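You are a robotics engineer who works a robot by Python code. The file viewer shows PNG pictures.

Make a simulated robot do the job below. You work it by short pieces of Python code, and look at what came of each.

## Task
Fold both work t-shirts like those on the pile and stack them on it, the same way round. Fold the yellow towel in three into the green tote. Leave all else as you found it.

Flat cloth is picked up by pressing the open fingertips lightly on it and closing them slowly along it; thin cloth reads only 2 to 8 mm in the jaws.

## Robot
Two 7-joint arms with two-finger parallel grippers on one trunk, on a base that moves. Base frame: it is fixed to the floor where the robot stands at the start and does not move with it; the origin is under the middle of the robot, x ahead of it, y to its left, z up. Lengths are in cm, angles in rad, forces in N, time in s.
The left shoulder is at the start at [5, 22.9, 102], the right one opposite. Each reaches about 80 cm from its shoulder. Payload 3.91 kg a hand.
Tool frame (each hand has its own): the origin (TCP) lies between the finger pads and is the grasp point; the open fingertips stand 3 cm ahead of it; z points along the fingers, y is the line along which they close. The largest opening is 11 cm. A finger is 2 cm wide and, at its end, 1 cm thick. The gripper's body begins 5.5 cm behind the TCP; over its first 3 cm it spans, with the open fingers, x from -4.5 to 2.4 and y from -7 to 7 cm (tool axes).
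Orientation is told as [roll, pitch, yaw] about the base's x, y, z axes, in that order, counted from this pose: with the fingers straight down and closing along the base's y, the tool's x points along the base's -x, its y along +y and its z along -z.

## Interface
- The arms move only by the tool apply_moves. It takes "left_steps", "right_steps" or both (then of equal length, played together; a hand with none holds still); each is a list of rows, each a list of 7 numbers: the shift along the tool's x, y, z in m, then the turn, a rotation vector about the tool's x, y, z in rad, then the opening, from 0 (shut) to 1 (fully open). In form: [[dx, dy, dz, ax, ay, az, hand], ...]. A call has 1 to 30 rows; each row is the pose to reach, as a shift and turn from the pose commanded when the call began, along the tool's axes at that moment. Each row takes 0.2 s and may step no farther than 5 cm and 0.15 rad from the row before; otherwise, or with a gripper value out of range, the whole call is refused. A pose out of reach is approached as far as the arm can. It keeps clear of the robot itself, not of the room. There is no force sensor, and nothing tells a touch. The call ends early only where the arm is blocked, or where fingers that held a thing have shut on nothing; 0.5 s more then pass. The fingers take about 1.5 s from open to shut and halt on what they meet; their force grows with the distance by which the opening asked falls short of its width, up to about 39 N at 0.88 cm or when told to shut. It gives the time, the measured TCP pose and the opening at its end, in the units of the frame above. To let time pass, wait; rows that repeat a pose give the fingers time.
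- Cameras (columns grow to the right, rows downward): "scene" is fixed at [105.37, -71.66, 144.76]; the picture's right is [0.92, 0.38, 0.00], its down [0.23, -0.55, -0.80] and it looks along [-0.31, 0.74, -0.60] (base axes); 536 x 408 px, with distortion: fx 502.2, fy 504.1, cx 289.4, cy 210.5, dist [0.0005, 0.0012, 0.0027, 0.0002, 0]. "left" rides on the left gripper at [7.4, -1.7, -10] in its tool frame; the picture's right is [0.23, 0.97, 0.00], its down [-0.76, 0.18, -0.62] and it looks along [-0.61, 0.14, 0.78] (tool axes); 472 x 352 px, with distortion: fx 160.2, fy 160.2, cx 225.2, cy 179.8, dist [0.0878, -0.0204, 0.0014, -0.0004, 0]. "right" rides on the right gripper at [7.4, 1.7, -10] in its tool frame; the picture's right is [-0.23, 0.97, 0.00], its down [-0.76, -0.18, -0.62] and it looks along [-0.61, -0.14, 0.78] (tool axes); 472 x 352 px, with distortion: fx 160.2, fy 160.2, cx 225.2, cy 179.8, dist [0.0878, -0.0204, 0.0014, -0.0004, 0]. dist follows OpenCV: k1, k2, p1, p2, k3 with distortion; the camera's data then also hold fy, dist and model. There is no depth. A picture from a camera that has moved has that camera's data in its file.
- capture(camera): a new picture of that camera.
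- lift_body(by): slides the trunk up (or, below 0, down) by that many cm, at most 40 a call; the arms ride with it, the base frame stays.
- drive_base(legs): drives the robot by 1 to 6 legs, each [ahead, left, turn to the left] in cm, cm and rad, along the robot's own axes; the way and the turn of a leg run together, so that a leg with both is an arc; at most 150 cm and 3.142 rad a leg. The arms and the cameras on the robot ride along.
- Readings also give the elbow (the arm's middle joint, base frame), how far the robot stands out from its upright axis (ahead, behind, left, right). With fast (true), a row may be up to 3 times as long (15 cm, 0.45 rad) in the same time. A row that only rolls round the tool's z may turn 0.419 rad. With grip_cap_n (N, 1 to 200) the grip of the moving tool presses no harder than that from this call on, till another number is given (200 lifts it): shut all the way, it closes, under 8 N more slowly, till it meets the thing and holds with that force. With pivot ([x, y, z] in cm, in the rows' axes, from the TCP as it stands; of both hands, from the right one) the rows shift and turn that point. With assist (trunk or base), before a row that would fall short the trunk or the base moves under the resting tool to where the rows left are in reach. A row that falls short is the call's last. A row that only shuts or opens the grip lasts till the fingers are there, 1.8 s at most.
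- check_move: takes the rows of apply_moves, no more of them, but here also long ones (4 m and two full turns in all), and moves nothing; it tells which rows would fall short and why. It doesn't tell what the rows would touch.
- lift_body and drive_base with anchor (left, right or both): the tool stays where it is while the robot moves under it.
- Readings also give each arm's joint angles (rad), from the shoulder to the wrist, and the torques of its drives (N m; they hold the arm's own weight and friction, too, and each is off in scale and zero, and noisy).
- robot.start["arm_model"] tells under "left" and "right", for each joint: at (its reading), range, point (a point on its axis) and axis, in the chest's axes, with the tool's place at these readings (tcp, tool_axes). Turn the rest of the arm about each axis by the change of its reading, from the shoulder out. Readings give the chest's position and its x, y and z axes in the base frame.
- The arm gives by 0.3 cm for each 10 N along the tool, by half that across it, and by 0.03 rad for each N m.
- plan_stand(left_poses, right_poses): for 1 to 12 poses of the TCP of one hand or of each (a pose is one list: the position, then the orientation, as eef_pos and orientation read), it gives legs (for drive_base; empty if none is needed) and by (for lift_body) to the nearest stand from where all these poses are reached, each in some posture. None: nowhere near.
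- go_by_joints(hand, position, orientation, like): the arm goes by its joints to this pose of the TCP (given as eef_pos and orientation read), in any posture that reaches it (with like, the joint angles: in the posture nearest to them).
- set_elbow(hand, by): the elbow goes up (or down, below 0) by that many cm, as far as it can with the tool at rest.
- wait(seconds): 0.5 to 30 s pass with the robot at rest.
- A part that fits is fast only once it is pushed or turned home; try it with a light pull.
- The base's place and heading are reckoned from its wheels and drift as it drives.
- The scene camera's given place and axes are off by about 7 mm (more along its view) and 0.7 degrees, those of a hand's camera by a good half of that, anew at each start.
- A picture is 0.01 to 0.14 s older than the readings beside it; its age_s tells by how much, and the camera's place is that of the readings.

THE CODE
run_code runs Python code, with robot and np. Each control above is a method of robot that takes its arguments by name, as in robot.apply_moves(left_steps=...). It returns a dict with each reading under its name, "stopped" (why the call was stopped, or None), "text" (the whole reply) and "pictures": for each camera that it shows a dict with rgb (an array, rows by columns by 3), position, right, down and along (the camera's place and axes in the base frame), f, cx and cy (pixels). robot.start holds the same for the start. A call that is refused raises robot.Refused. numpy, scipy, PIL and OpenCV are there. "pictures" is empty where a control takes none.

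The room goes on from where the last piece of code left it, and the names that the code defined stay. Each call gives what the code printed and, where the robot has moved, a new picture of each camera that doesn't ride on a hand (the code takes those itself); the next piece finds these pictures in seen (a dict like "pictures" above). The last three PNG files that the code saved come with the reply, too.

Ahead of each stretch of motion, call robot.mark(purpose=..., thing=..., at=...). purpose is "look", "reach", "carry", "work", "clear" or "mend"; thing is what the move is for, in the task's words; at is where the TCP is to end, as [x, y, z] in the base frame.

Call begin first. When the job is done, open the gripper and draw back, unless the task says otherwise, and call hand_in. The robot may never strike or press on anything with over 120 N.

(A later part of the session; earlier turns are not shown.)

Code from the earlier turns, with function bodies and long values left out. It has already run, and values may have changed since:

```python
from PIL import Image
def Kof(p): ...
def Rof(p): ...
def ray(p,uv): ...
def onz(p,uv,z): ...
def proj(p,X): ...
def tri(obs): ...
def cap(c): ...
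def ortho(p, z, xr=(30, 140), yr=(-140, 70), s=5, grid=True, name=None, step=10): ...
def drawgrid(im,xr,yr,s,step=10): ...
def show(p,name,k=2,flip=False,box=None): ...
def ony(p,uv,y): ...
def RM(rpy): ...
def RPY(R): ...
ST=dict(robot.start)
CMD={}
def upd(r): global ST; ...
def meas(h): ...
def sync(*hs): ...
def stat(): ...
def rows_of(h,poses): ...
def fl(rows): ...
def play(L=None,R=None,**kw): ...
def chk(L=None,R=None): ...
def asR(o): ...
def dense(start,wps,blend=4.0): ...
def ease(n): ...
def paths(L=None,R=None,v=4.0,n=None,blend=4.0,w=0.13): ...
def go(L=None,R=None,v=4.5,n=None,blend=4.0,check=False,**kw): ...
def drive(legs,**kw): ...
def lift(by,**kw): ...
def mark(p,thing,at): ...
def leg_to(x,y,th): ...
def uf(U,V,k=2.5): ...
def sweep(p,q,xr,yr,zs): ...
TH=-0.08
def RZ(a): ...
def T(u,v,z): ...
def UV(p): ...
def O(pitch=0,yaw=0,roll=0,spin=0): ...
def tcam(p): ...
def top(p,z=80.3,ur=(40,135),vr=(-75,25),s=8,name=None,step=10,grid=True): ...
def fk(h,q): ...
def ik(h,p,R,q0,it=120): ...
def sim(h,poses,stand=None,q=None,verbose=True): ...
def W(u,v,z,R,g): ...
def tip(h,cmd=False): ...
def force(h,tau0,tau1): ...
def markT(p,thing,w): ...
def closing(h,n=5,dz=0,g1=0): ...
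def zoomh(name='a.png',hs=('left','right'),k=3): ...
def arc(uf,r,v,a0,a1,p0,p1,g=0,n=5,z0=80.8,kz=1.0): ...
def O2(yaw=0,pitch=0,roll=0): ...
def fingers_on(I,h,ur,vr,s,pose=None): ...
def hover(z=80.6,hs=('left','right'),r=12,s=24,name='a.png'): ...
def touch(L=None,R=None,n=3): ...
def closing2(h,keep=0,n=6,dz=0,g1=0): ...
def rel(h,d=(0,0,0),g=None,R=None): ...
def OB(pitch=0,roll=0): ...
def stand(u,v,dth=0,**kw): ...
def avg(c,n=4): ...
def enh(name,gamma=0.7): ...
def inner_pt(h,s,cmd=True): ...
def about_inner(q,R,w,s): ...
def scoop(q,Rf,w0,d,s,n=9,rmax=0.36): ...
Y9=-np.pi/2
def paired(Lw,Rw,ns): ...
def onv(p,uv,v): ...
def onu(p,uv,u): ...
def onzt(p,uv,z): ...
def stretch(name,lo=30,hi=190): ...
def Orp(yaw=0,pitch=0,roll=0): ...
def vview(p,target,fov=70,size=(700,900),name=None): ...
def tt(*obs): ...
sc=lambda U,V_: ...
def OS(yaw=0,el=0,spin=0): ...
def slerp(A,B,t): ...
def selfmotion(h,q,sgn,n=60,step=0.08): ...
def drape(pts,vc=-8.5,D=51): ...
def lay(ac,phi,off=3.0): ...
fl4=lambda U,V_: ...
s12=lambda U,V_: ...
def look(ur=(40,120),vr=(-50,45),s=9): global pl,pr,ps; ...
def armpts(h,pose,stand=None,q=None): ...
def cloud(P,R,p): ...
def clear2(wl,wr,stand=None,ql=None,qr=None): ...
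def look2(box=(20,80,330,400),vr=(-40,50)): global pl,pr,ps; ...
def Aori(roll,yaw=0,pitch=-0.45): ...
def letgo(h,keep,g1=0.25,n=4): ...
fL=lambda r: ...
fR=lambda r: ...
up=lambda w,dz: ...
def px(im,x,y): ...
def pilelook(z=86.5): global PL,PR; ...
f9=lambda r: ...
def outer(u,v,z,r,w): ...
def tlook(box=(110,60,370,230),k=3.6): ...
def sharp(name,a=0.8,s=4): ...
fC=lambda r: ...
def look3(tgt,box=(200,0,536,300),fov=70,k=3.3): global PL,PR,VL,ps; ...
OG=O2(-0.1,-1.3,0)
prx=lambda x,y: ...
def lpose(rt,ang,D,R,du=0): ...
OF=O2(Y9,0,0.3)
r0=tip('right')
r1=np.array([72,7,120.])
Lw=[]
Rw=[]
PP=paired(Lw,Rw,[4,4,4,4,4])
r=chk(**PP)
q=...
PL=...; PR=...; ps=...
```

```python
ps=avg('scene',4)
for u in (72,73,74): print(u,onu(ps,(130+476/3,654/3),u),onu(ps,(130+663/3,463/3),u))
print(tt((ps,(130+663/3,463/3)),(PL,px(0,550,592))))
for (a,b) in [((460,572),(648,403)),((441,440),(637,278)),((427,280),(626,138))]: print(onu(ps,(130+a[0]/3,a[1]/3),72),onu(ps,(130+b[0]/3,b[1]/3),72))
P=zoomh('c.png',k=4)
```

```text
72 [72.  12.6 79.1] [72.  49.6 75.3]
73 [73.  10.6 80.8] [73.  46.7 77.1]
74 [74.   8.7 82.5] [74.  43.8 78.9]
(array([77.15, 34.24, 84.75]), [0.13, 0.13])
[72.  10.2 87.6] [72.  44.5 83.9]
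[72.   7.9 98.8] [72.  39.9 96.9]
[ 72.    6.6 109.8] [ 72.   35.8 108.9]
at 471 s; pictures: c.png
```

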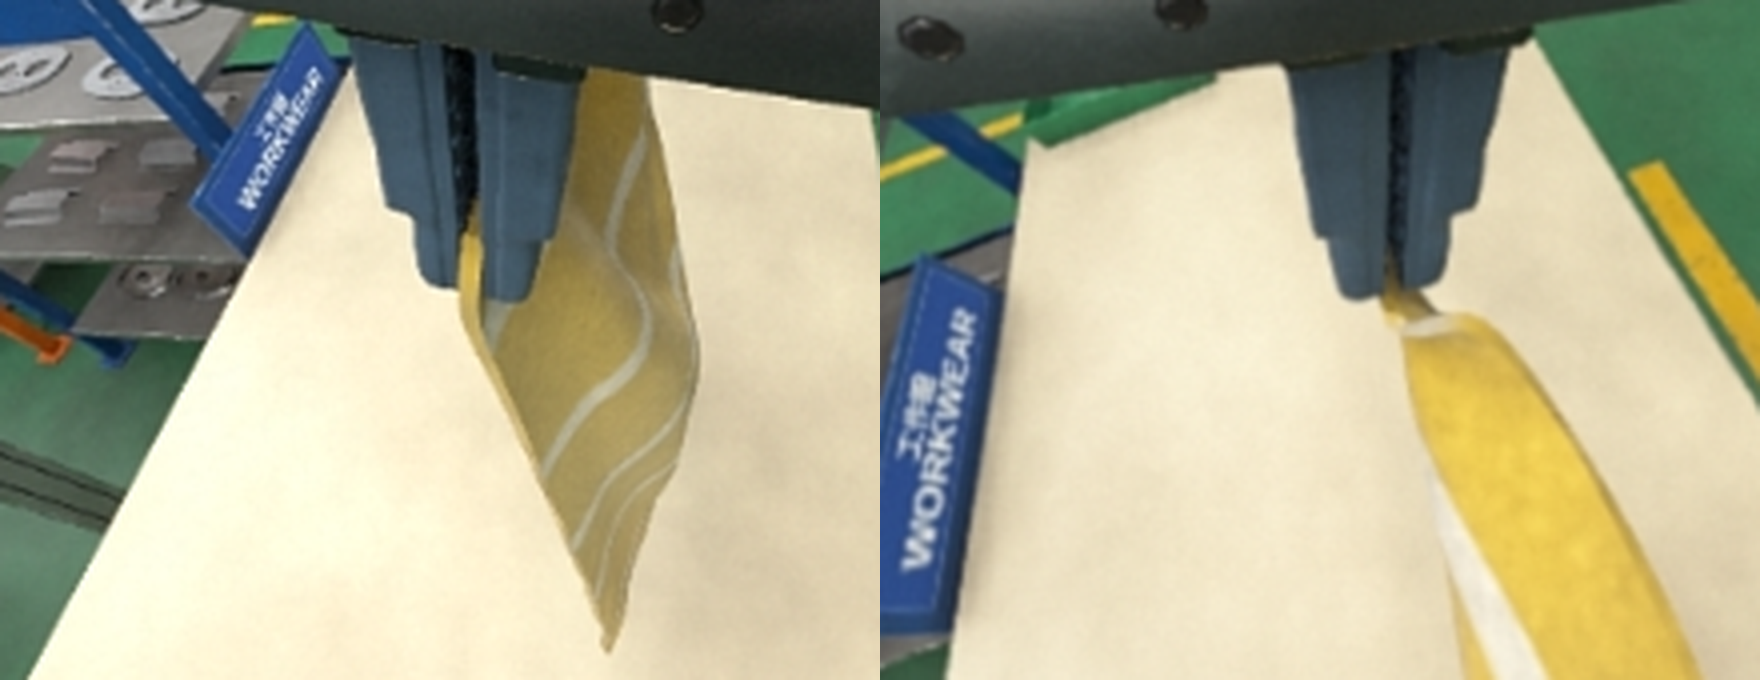

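```python
def tw(u,z,roll,D=24.4,vc=18.8,dz=0.6,du=0): return W(u-du,vc+D/2,z-dz,O2(Y9,0,roll),0),W(u+du,vc-D/2,z,O2(Y9,0,roll),0)
pts=[(55,132,0,24.2),(54.5,128.6,0,24.4),(60,126,0,24.4),(70.5,115.5,0.1,24.4),(82,104,0.25,24.4),(87,98.5,0.3,24.4)]
Lw,Rw=map(list,zip(*[tw(*p) for p in pts]))
r=go(Lw,Rw,check=True,v=3.5)
markT('work','yellow towel: lay it flat',Rw[-1])
if 'every row' in r['text']:
    go(Lw[:2],Rw[:2],v=3,blend=2.5);go(Lw[2:],Rw[2:],v=3.2,blend=2);stat()
def look4(z=80.4,box=(130,60,450,300)):
    global ps,PL,PR
    ps=avg('scene',4);show(ps,'a.png',3.5,box=box);top(ps,z,(45,100),(-10,50),16,'b.png',step=5)
    PL=avg('left',2);PR=avg('right',2)
    Image.fromarray(np.hstack([PL['rgb'][::-1,::-1],PR['rgb'][::-1,::-1]])).resize((1888,704),Image.LANCZOS).save('c.png')
look4()
```

```text
every row is in reach
left [88.23, 23.91, 100.76] [0.297, 0.005, -1.654] w 0.32 elb [63.01, 45.61, 126.8] q [1.553, 0.326, -1.857, 1.152, 1.435, -1.107, -0.674]
right [86.37, -0.22, 101.42] [0.297, 0.0, -1.649] w 0.23 elb [57.71, -17.29, 127.6] q [1.58, 0.361, -1.878, 1.176, -1.679, 1.094, -0.688]
t 477.5 base [25.79, 17.25, -0.077] chest [25.66, 17.44, 127.93] stopped None
at 478 s; pictures: scene, a.png, b.png, c.png
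```

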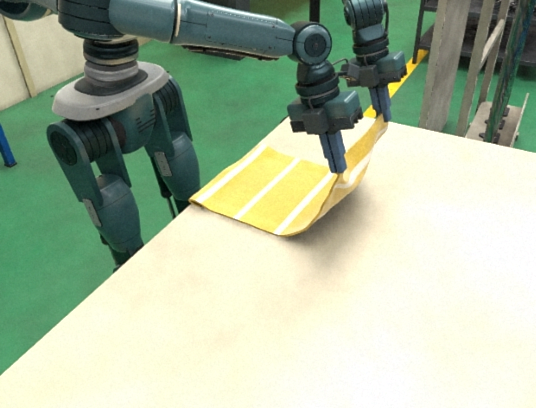

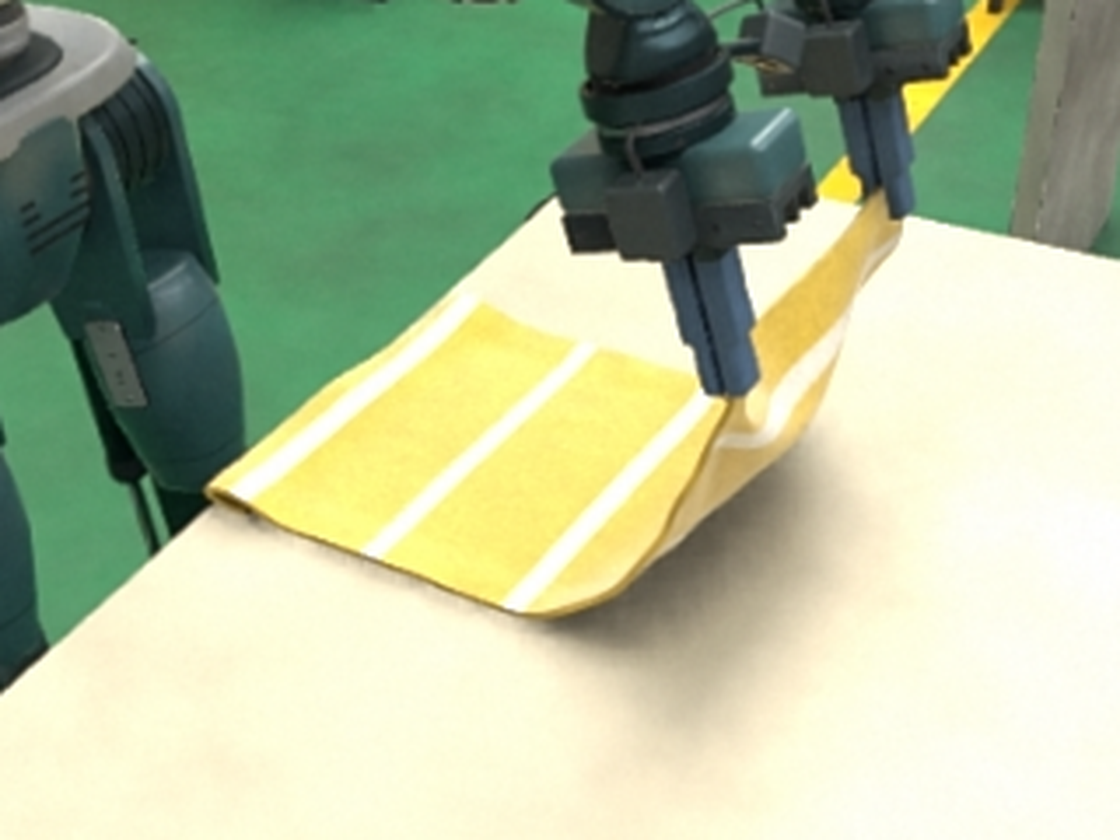

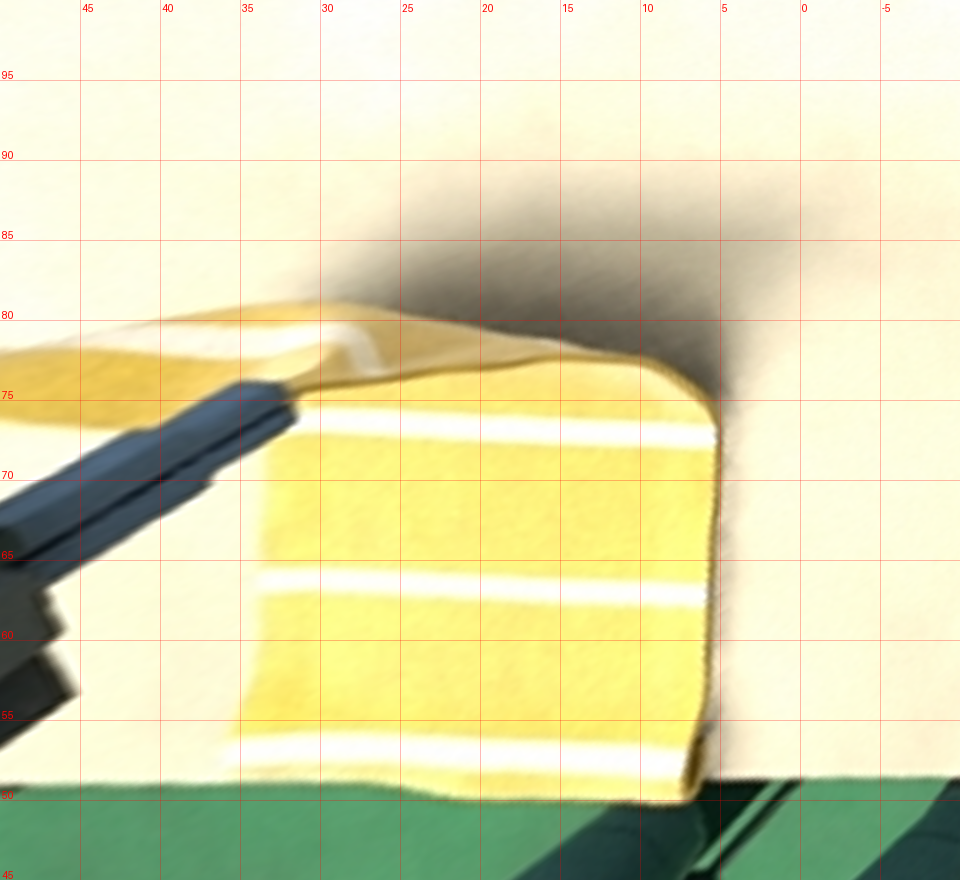

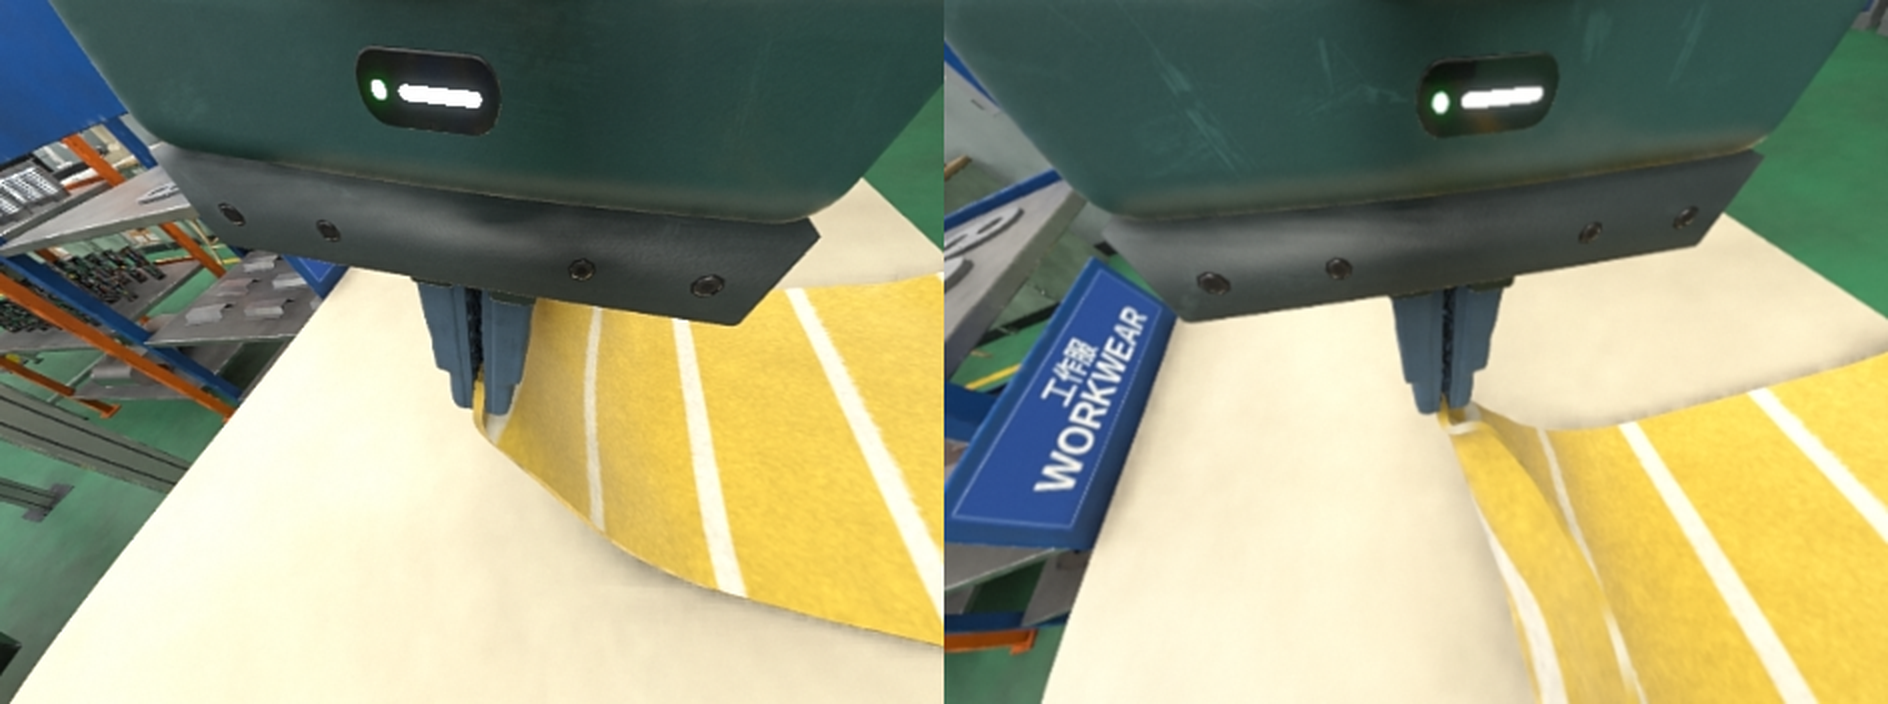

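```python
mark('mend','yellow towel: roll out the tucked end',T(93,6.6,101))
b=UV(ST['chest position']);stand(b[0]+6.3,b[1]);stat();print(tip('left'),tip('right'));look4()
```

```text
left [94.33, 23.27, 100.87] [0.3, -0.002, -1.658] w 0.32 elb [69.22, 45.2, 126.79] q [1.553, 0.333, -1.855, 1.161, 1.433, -1.1, -0.67]
right [92.38, -0.85, 101.46] [0.297, 0.0, -1.653] w 0.23 elb [63.7, -17.8, 127.61] q [1.58, 0.361, -1.878, 1.178, -1.681, 1.094, -0.686]
t 479.7 base [31.87, 17.31, -0.085] chest [31.76, 17.01, 127.92] stopped None
[93.06 30.72 98.  ] [93.03  6.53 98.59]
at 480 s; pictures: scene, a.png, b.png, c.png
```

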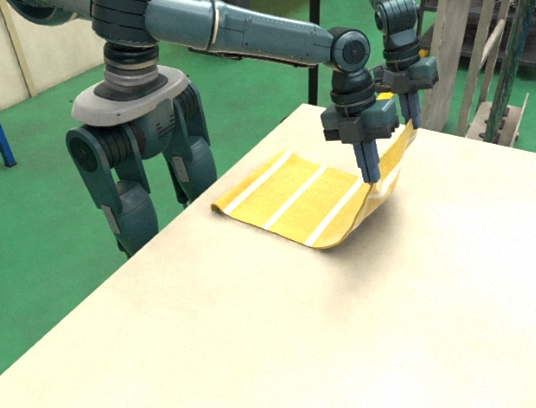

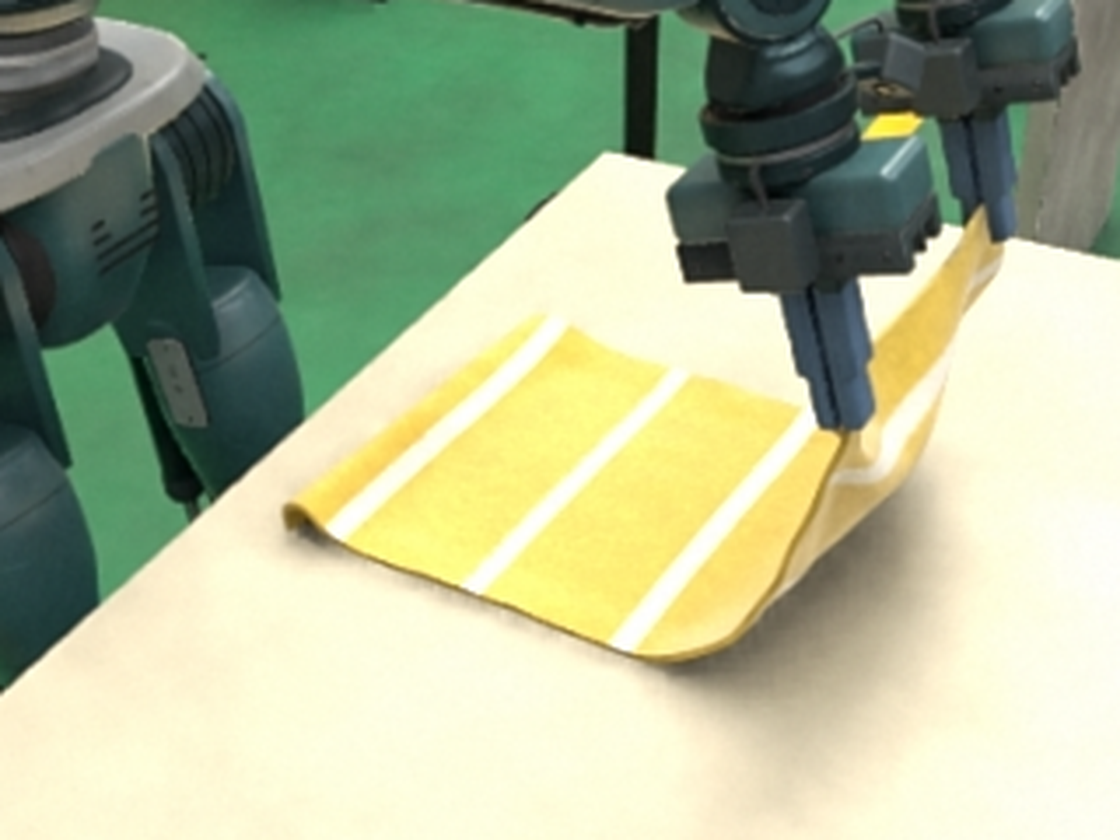

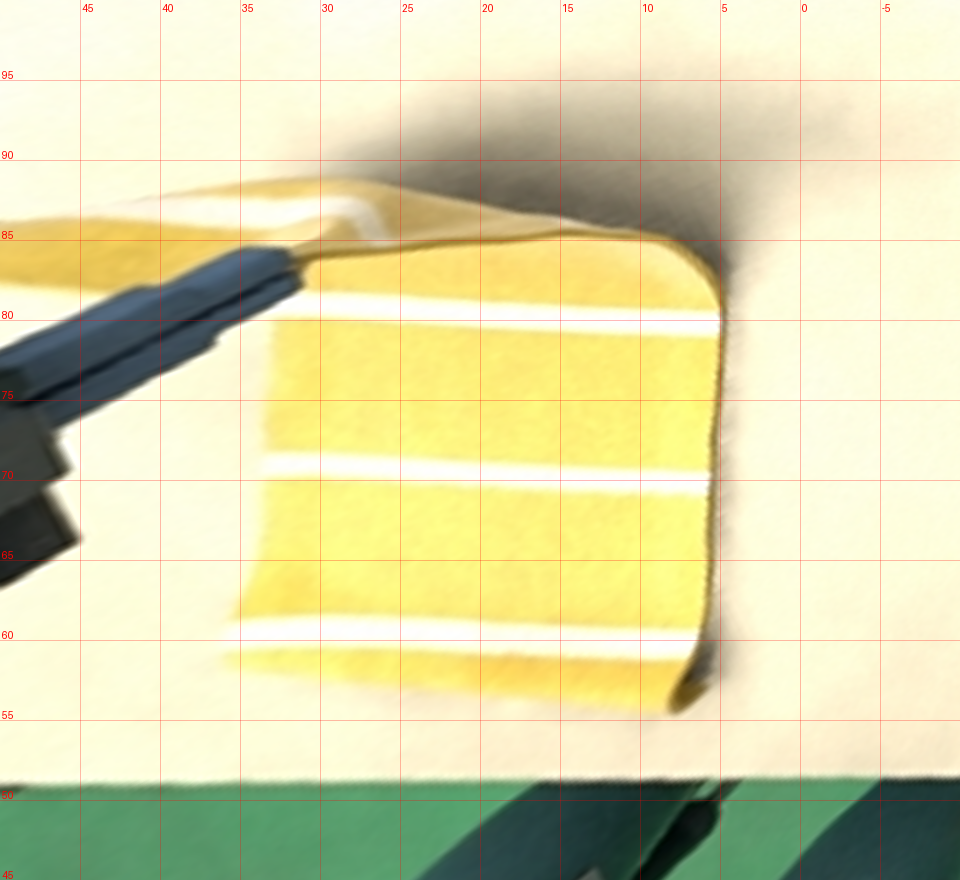

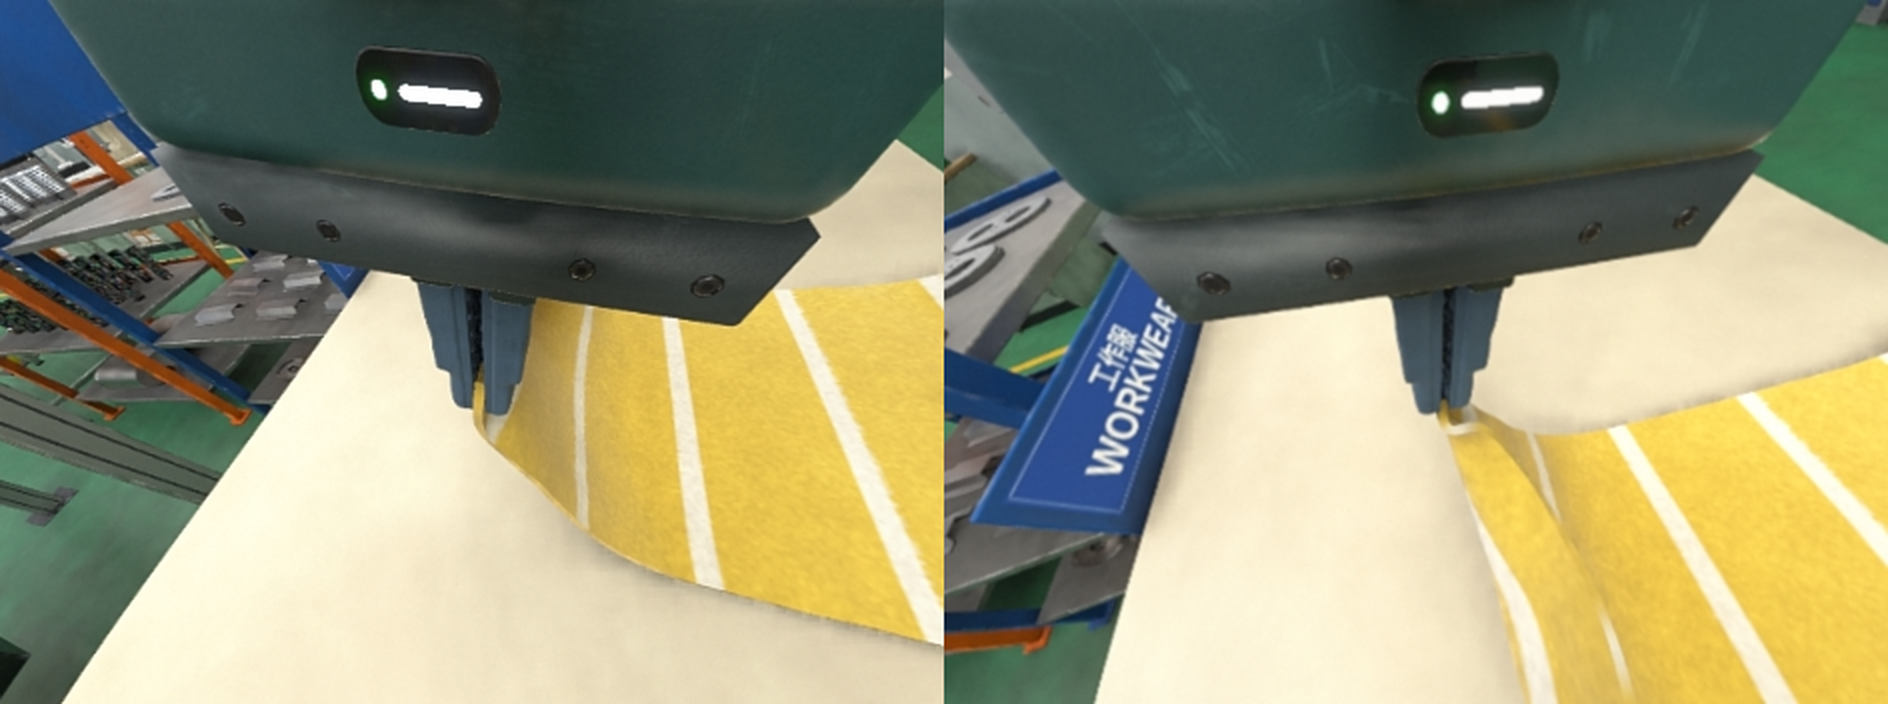

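```python
Lw=[W(98.5,30.8,96.5,O2(Y9,0,0.4),0)];Rw=[W(98,6.5,97,O2(Y9,0,0.4),0)]
r=go(Lw,Rw,check=True)
markT('mend','yellow towel: roll out the tucked end',Rw[0])
if 'every row' in r['text']: go(Lw,Rw,v=2)
stat();look4()
```

```text
every row is in reach
left [99.51, 22.96, 99.22] [0.398, 0.002, -1.653] w 0.32 elb [69.5, 41.69, 124.59] q [1.478, 0.218, -1.829, 0.881, 1.391, -0.998, -0.791]
right [97.11, -1.27, 99.76] [0.4, 0.002, -1.653] w 0.23 elb [64.59, -15.01, 125.49] q [1.511, 0.265, -1.871, 0.946, -1.723, 0.981, -0.775]
t 481.5 base [31.9, 17.31, -0.085] chest [31.86, 17.01, 127.91] stopped None
at 482 s; pictures: scene, a.png, b.png, c.png
```

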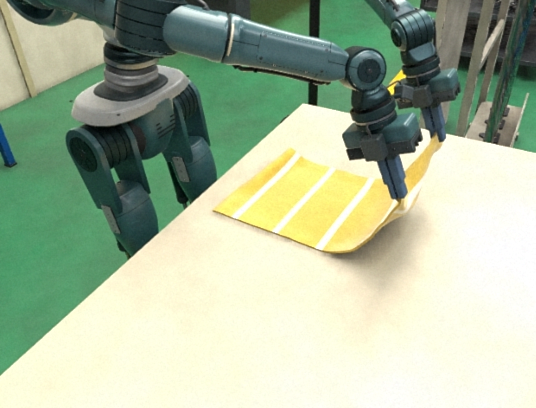

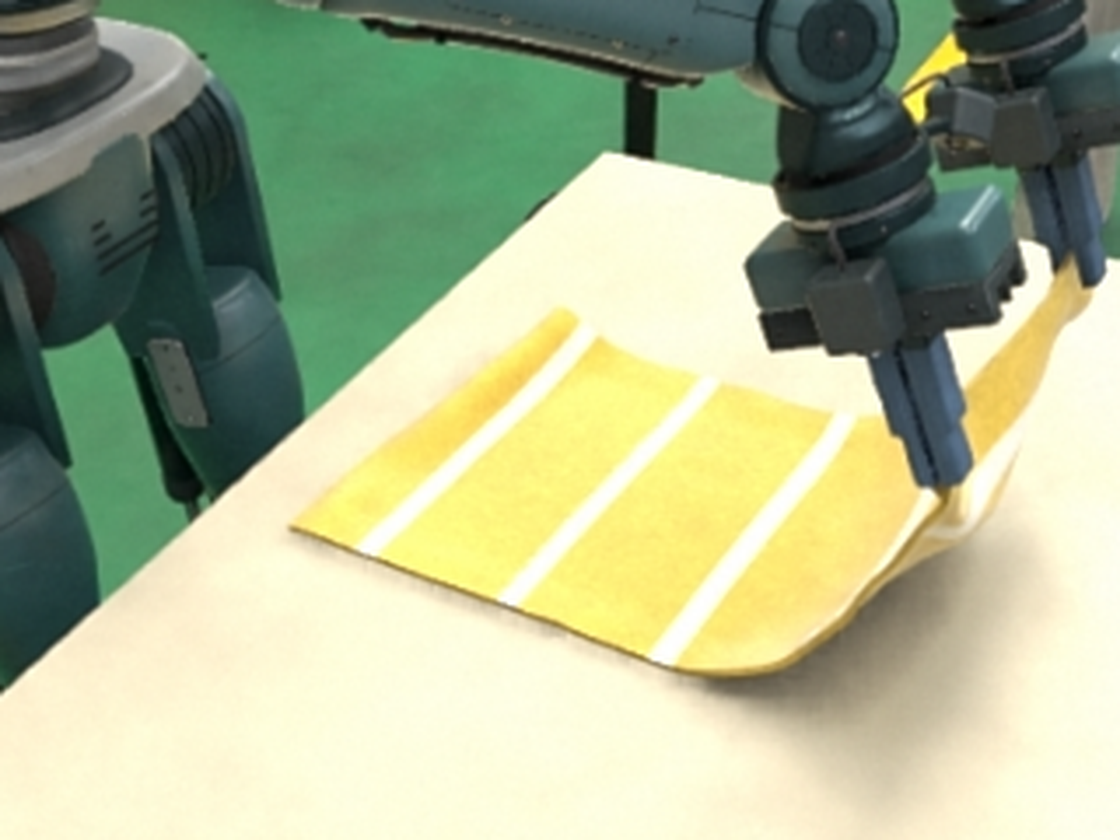

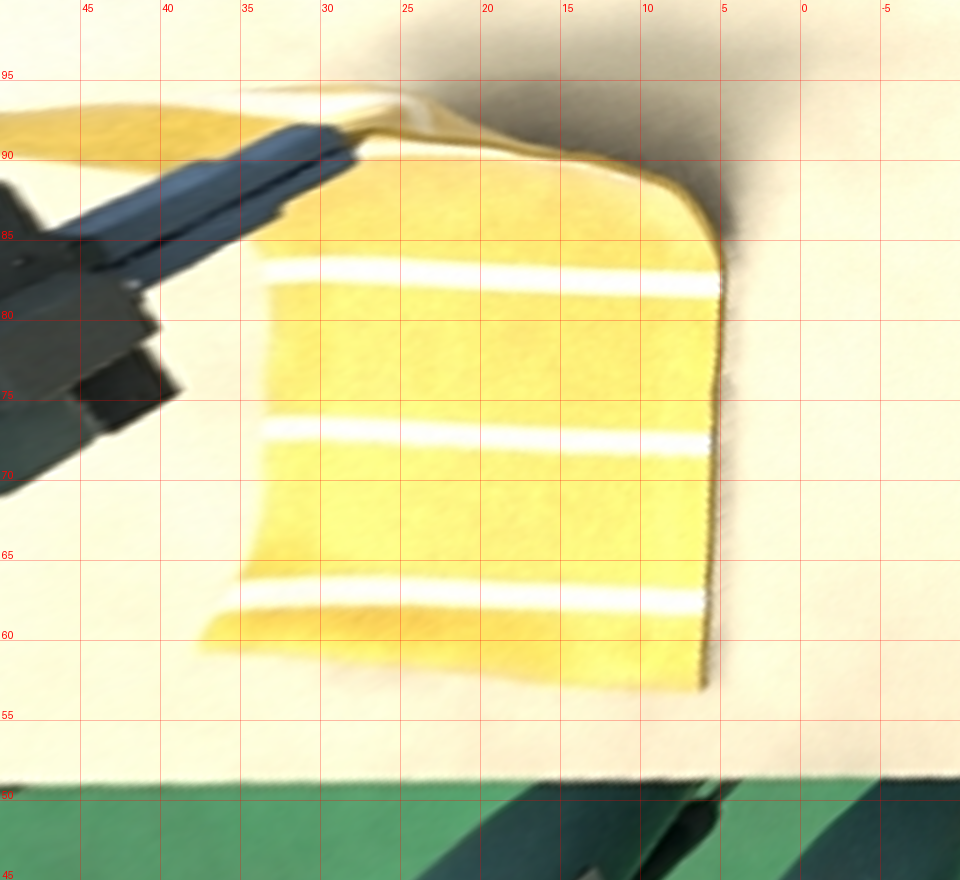

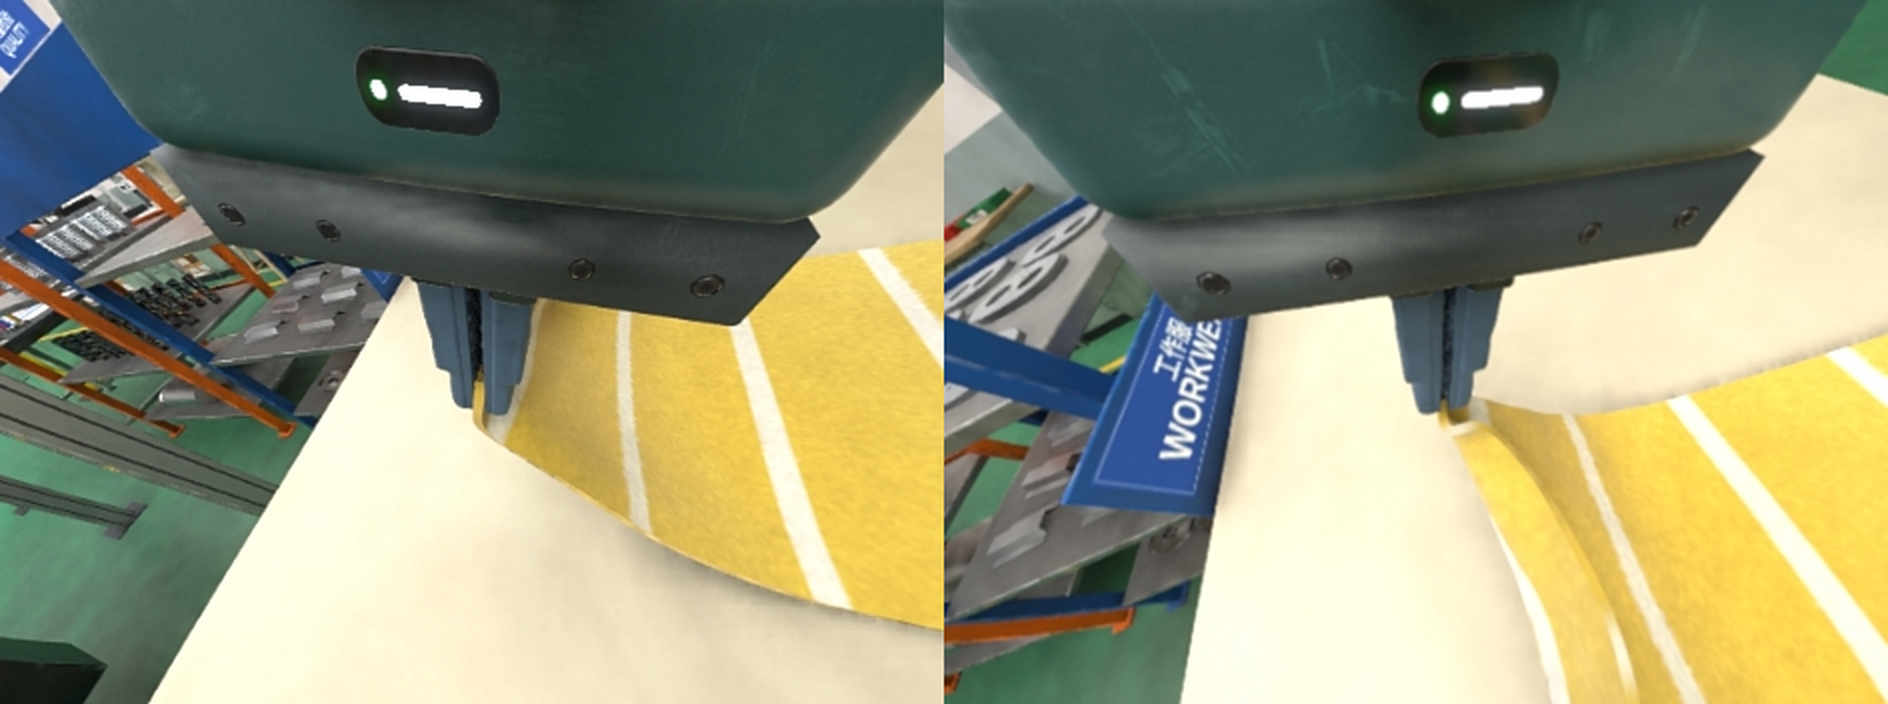

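```python
Lw=[W(101,30.6,97,O2(Y9,0,0.5),0)];Rw=[W(100,6.2,97.3,O2(Y9,0,0.5),0)]
r=go(Lw,Rw,check=True)
markT('mend','yellow towel: roll out the tucked end',Rw[0])
if 'every row' in r['text']: go(Lw,Rw,v=1.5)
stat();look4()
```

```text
every row is in reach
left [101.7, 22.52, 99.64] [0.498, 0.001, -1.653] w 0.32 elb [69.48, 40.8, 124.19] q [1.468, 0.188, -1.833, 0.826, 1.323, -0.918, -0.766]
right [98.75, -1.69, 99.98] [0.497, 0.0, -1.653] w 0.23 elb [64.61, -15.01, 125.4] q [1.508, 0.264, -1.89, 0.939, -1.801, 0.899, -0.726]
t 482.9 base [31.9, 17.31, -0.085] chest [31.87, 16.99, 127.91] stopped None
at 483 s; pictures: scene, a.png, b.png, c.png
```

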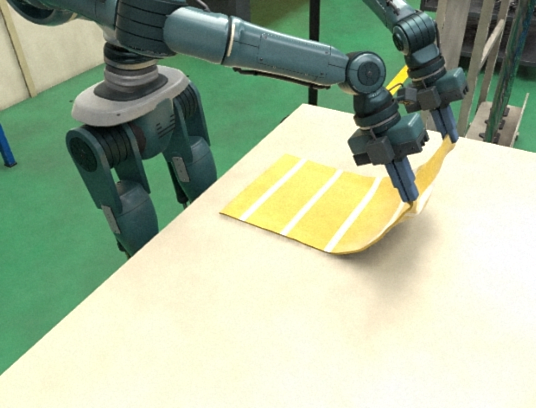

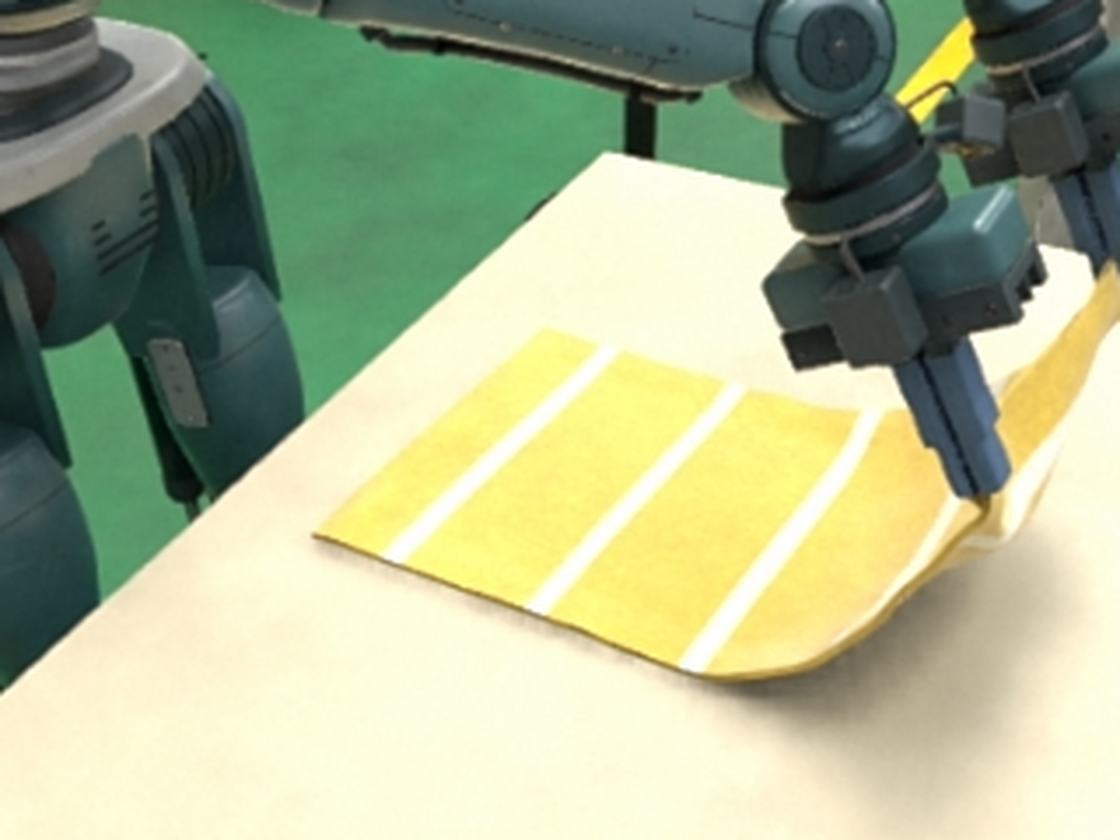

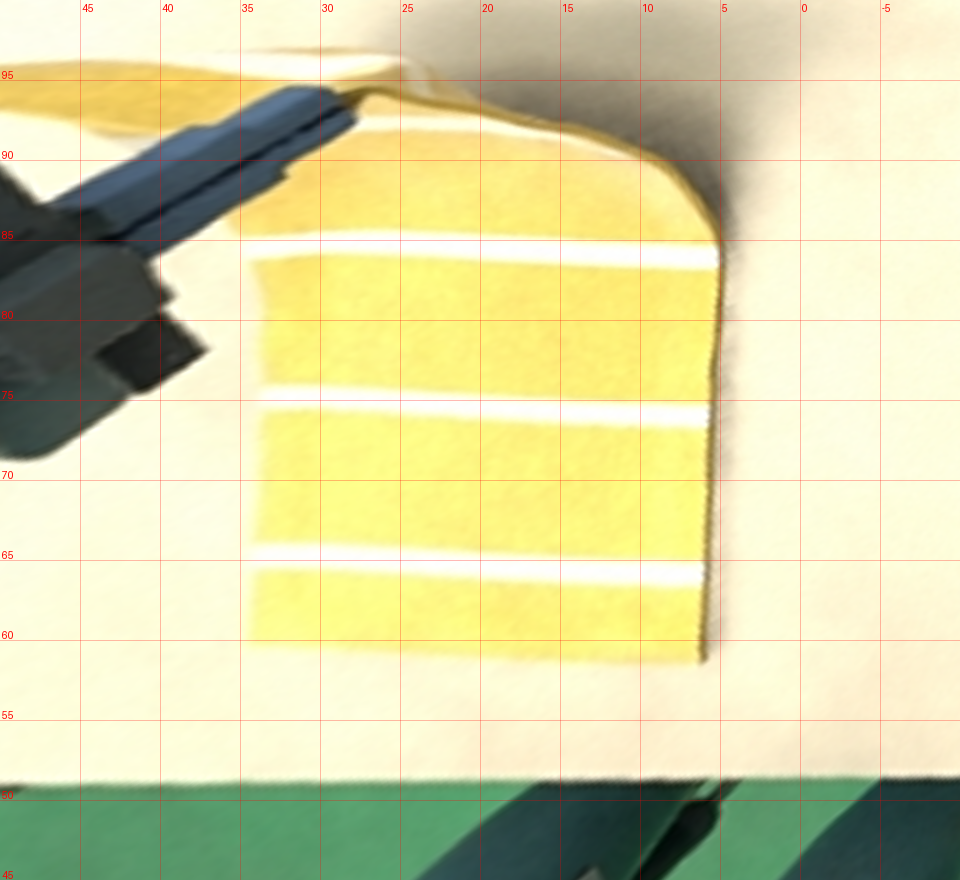

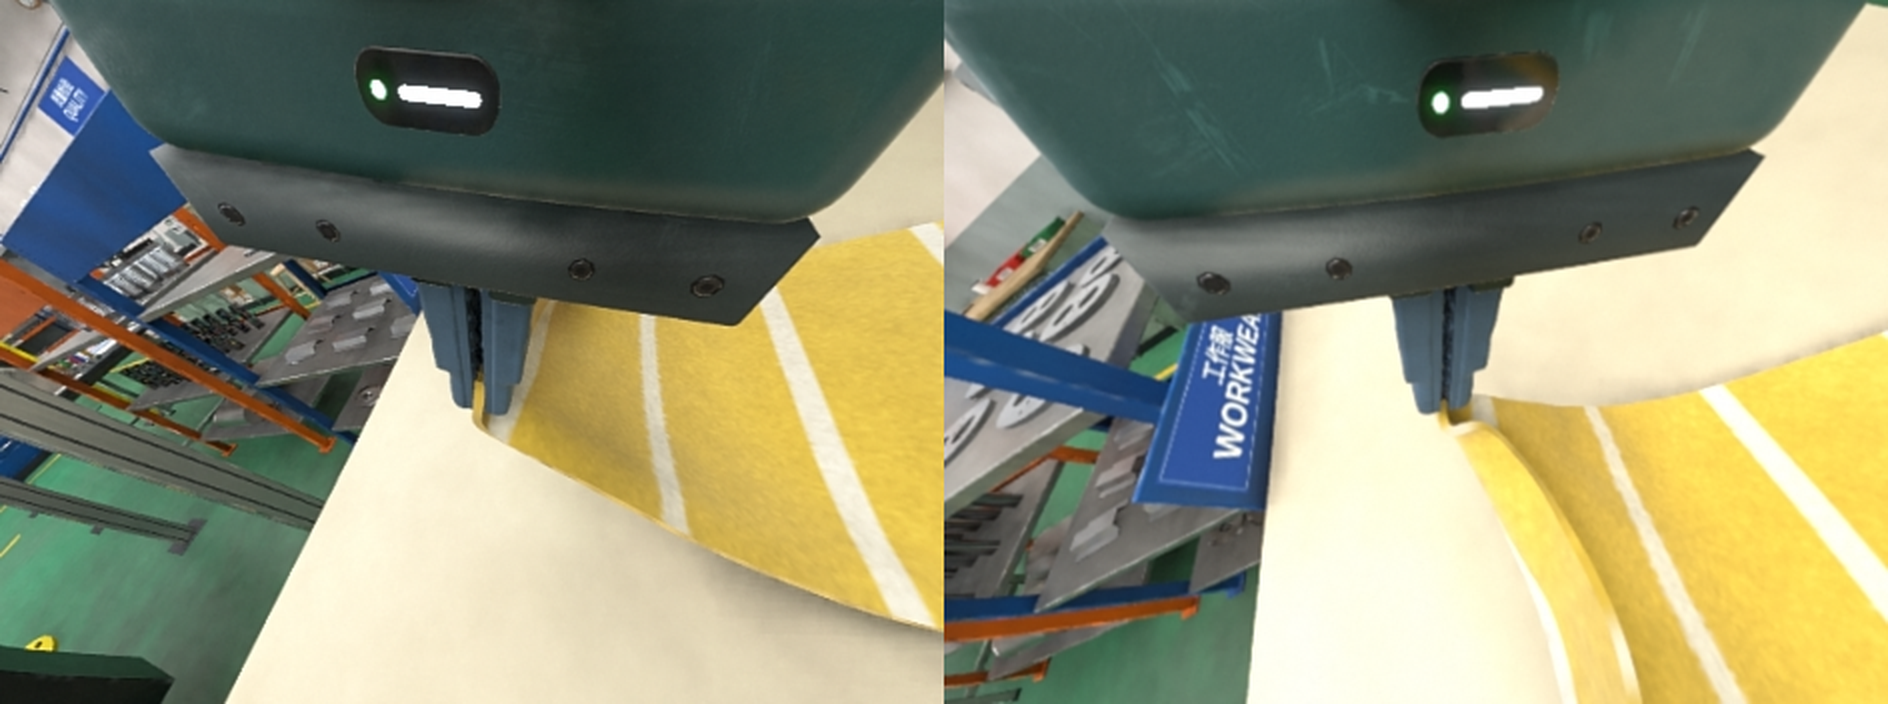

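```python
stat();print(tip('left'),tip('right'));look4()
```

```text
left [101.7, 22.52, 99.64] [0.498, 0.001, -1.653] w 0.32 elb [69.48, 40.8, 124.19] q [1.468, 0.188, -1.833, 0.826, 1.323, -0.918, -0.766]
right [98.75, -1.69, 99.98] [0.497, 0.0, -1.653] w 0.23 elb [64.61, -15.01, 125.4] q [1.508, 0.264, -1.89, 0.939, -1.801, 0.899, -0.726]
t 482.9 base [31.9, 17.31, -0.085] chest [31.87, 16.99, 127.91] stopped None
[101.01  30.57  97.  ] [100.     6.2   97.34]
at 483 s; pictures: a.png, b.png, c.png
```

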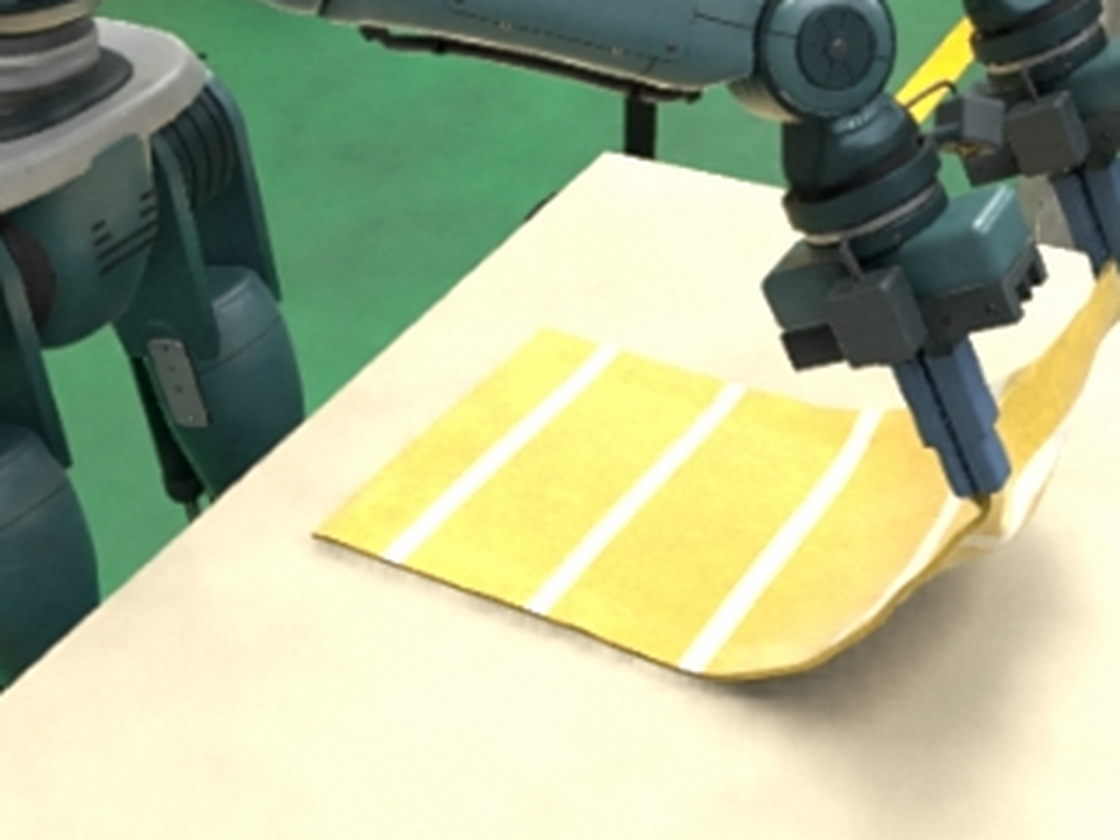

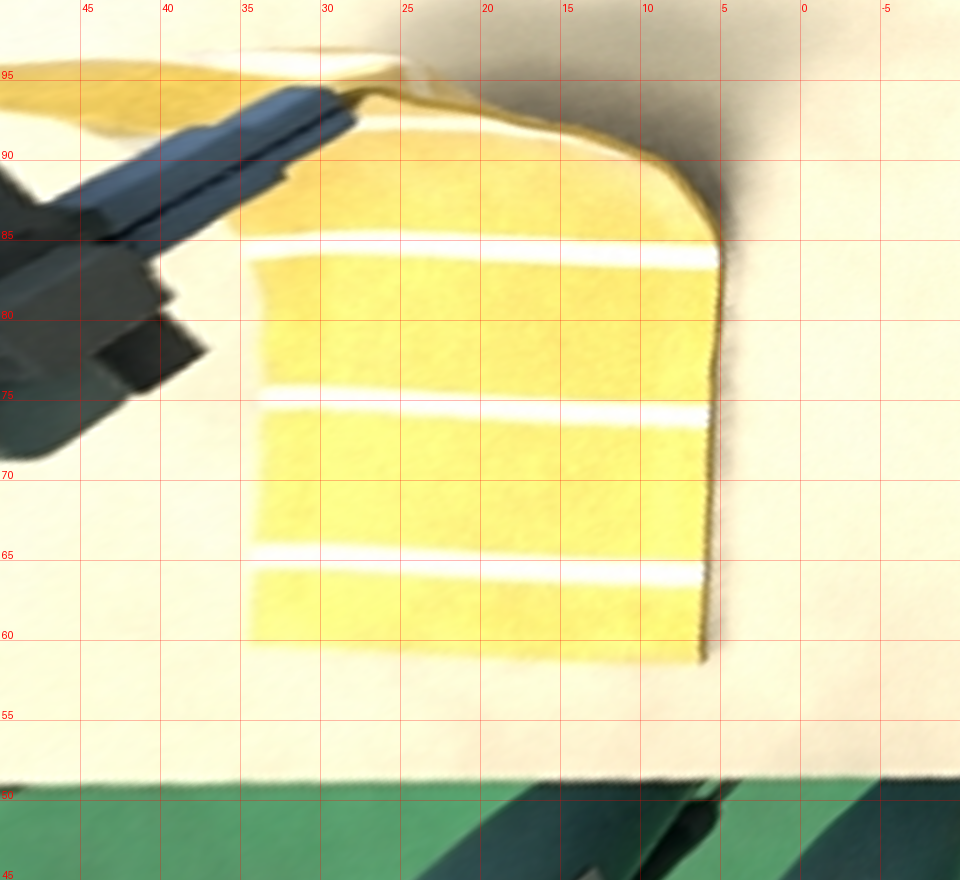

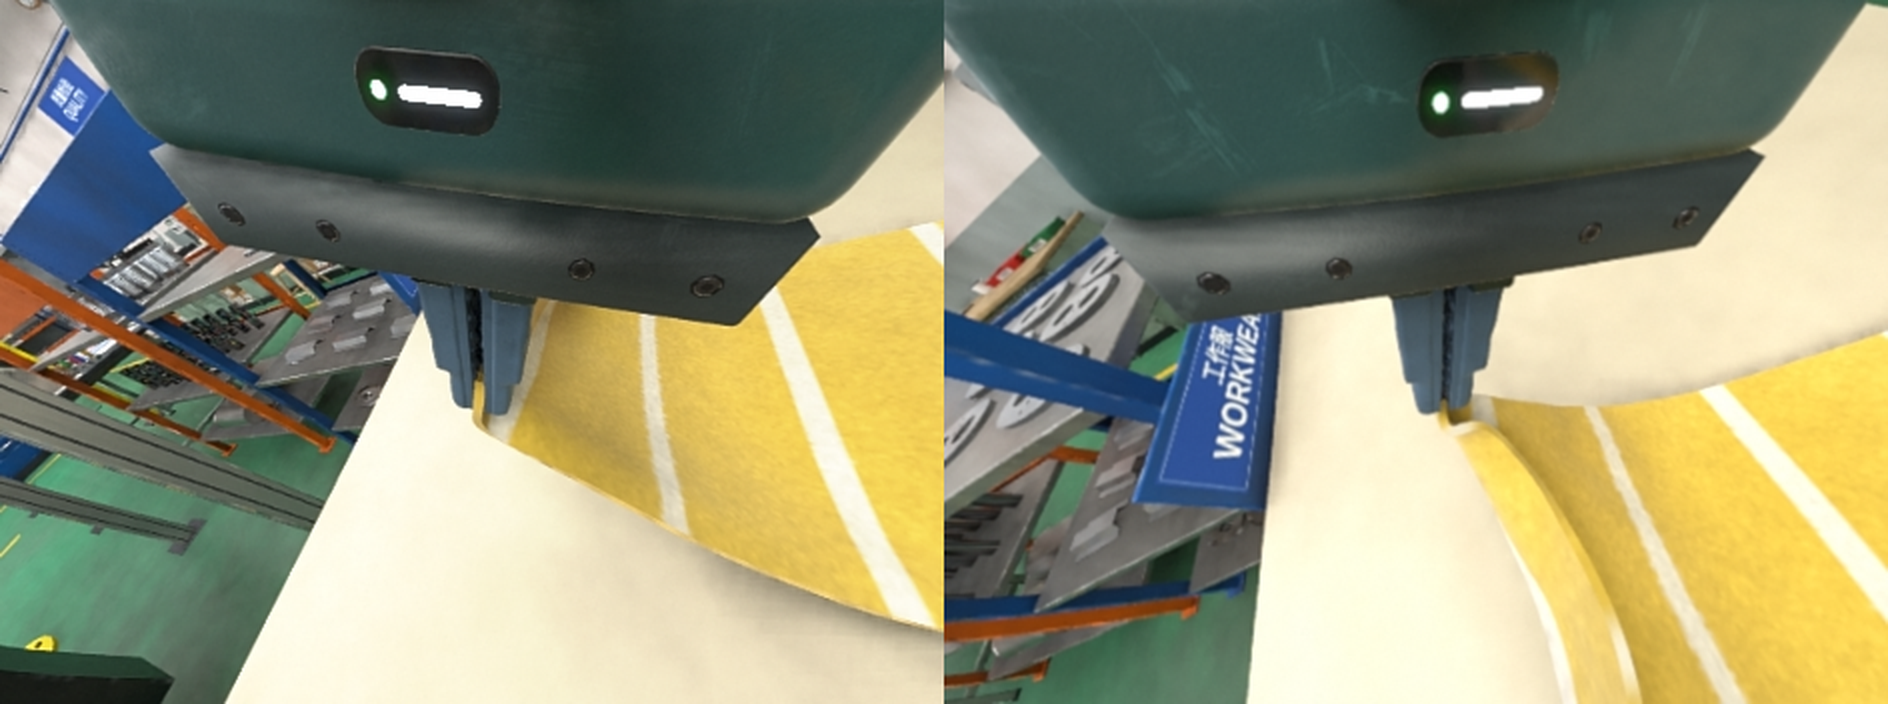

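```python
Lw=[W(97,30.4,93.5,f9(0.5),0),W(90,30.5,92,f9(0.5),0),W(84.5,30.7,88,f9(0.55),0),W(80.8,30.9,83.0,f9(0.6),0)]
Rw=[W(95.8,6.0,94.6,f9(0.5),0),W(88.3,6.1,93.2,f9(0.5),0),W(82.2,6.3,88.8,f9(0.55),0),W(78.2,6.6,83.0,f9(0.6),0)]
PP=paired(Lw,Rw,[3,3,3,4]);chk(**PP)
clear2(Lw[-1],Rw[-1])
```

```text
every row is in reach
err 0.0 0.0 clear 8.9 Lq [ 1.26  0.47 -2.08  1.67  0.45 -1.    0.23] Lelb [ 62.3  54.8 118.4] Rq [ 1.27  0.52 -2.12  1.77 -2.75  1.03  0.29] Relb [ 61.5 -17.4 118.8]
at 483 s; pictures: scene
```

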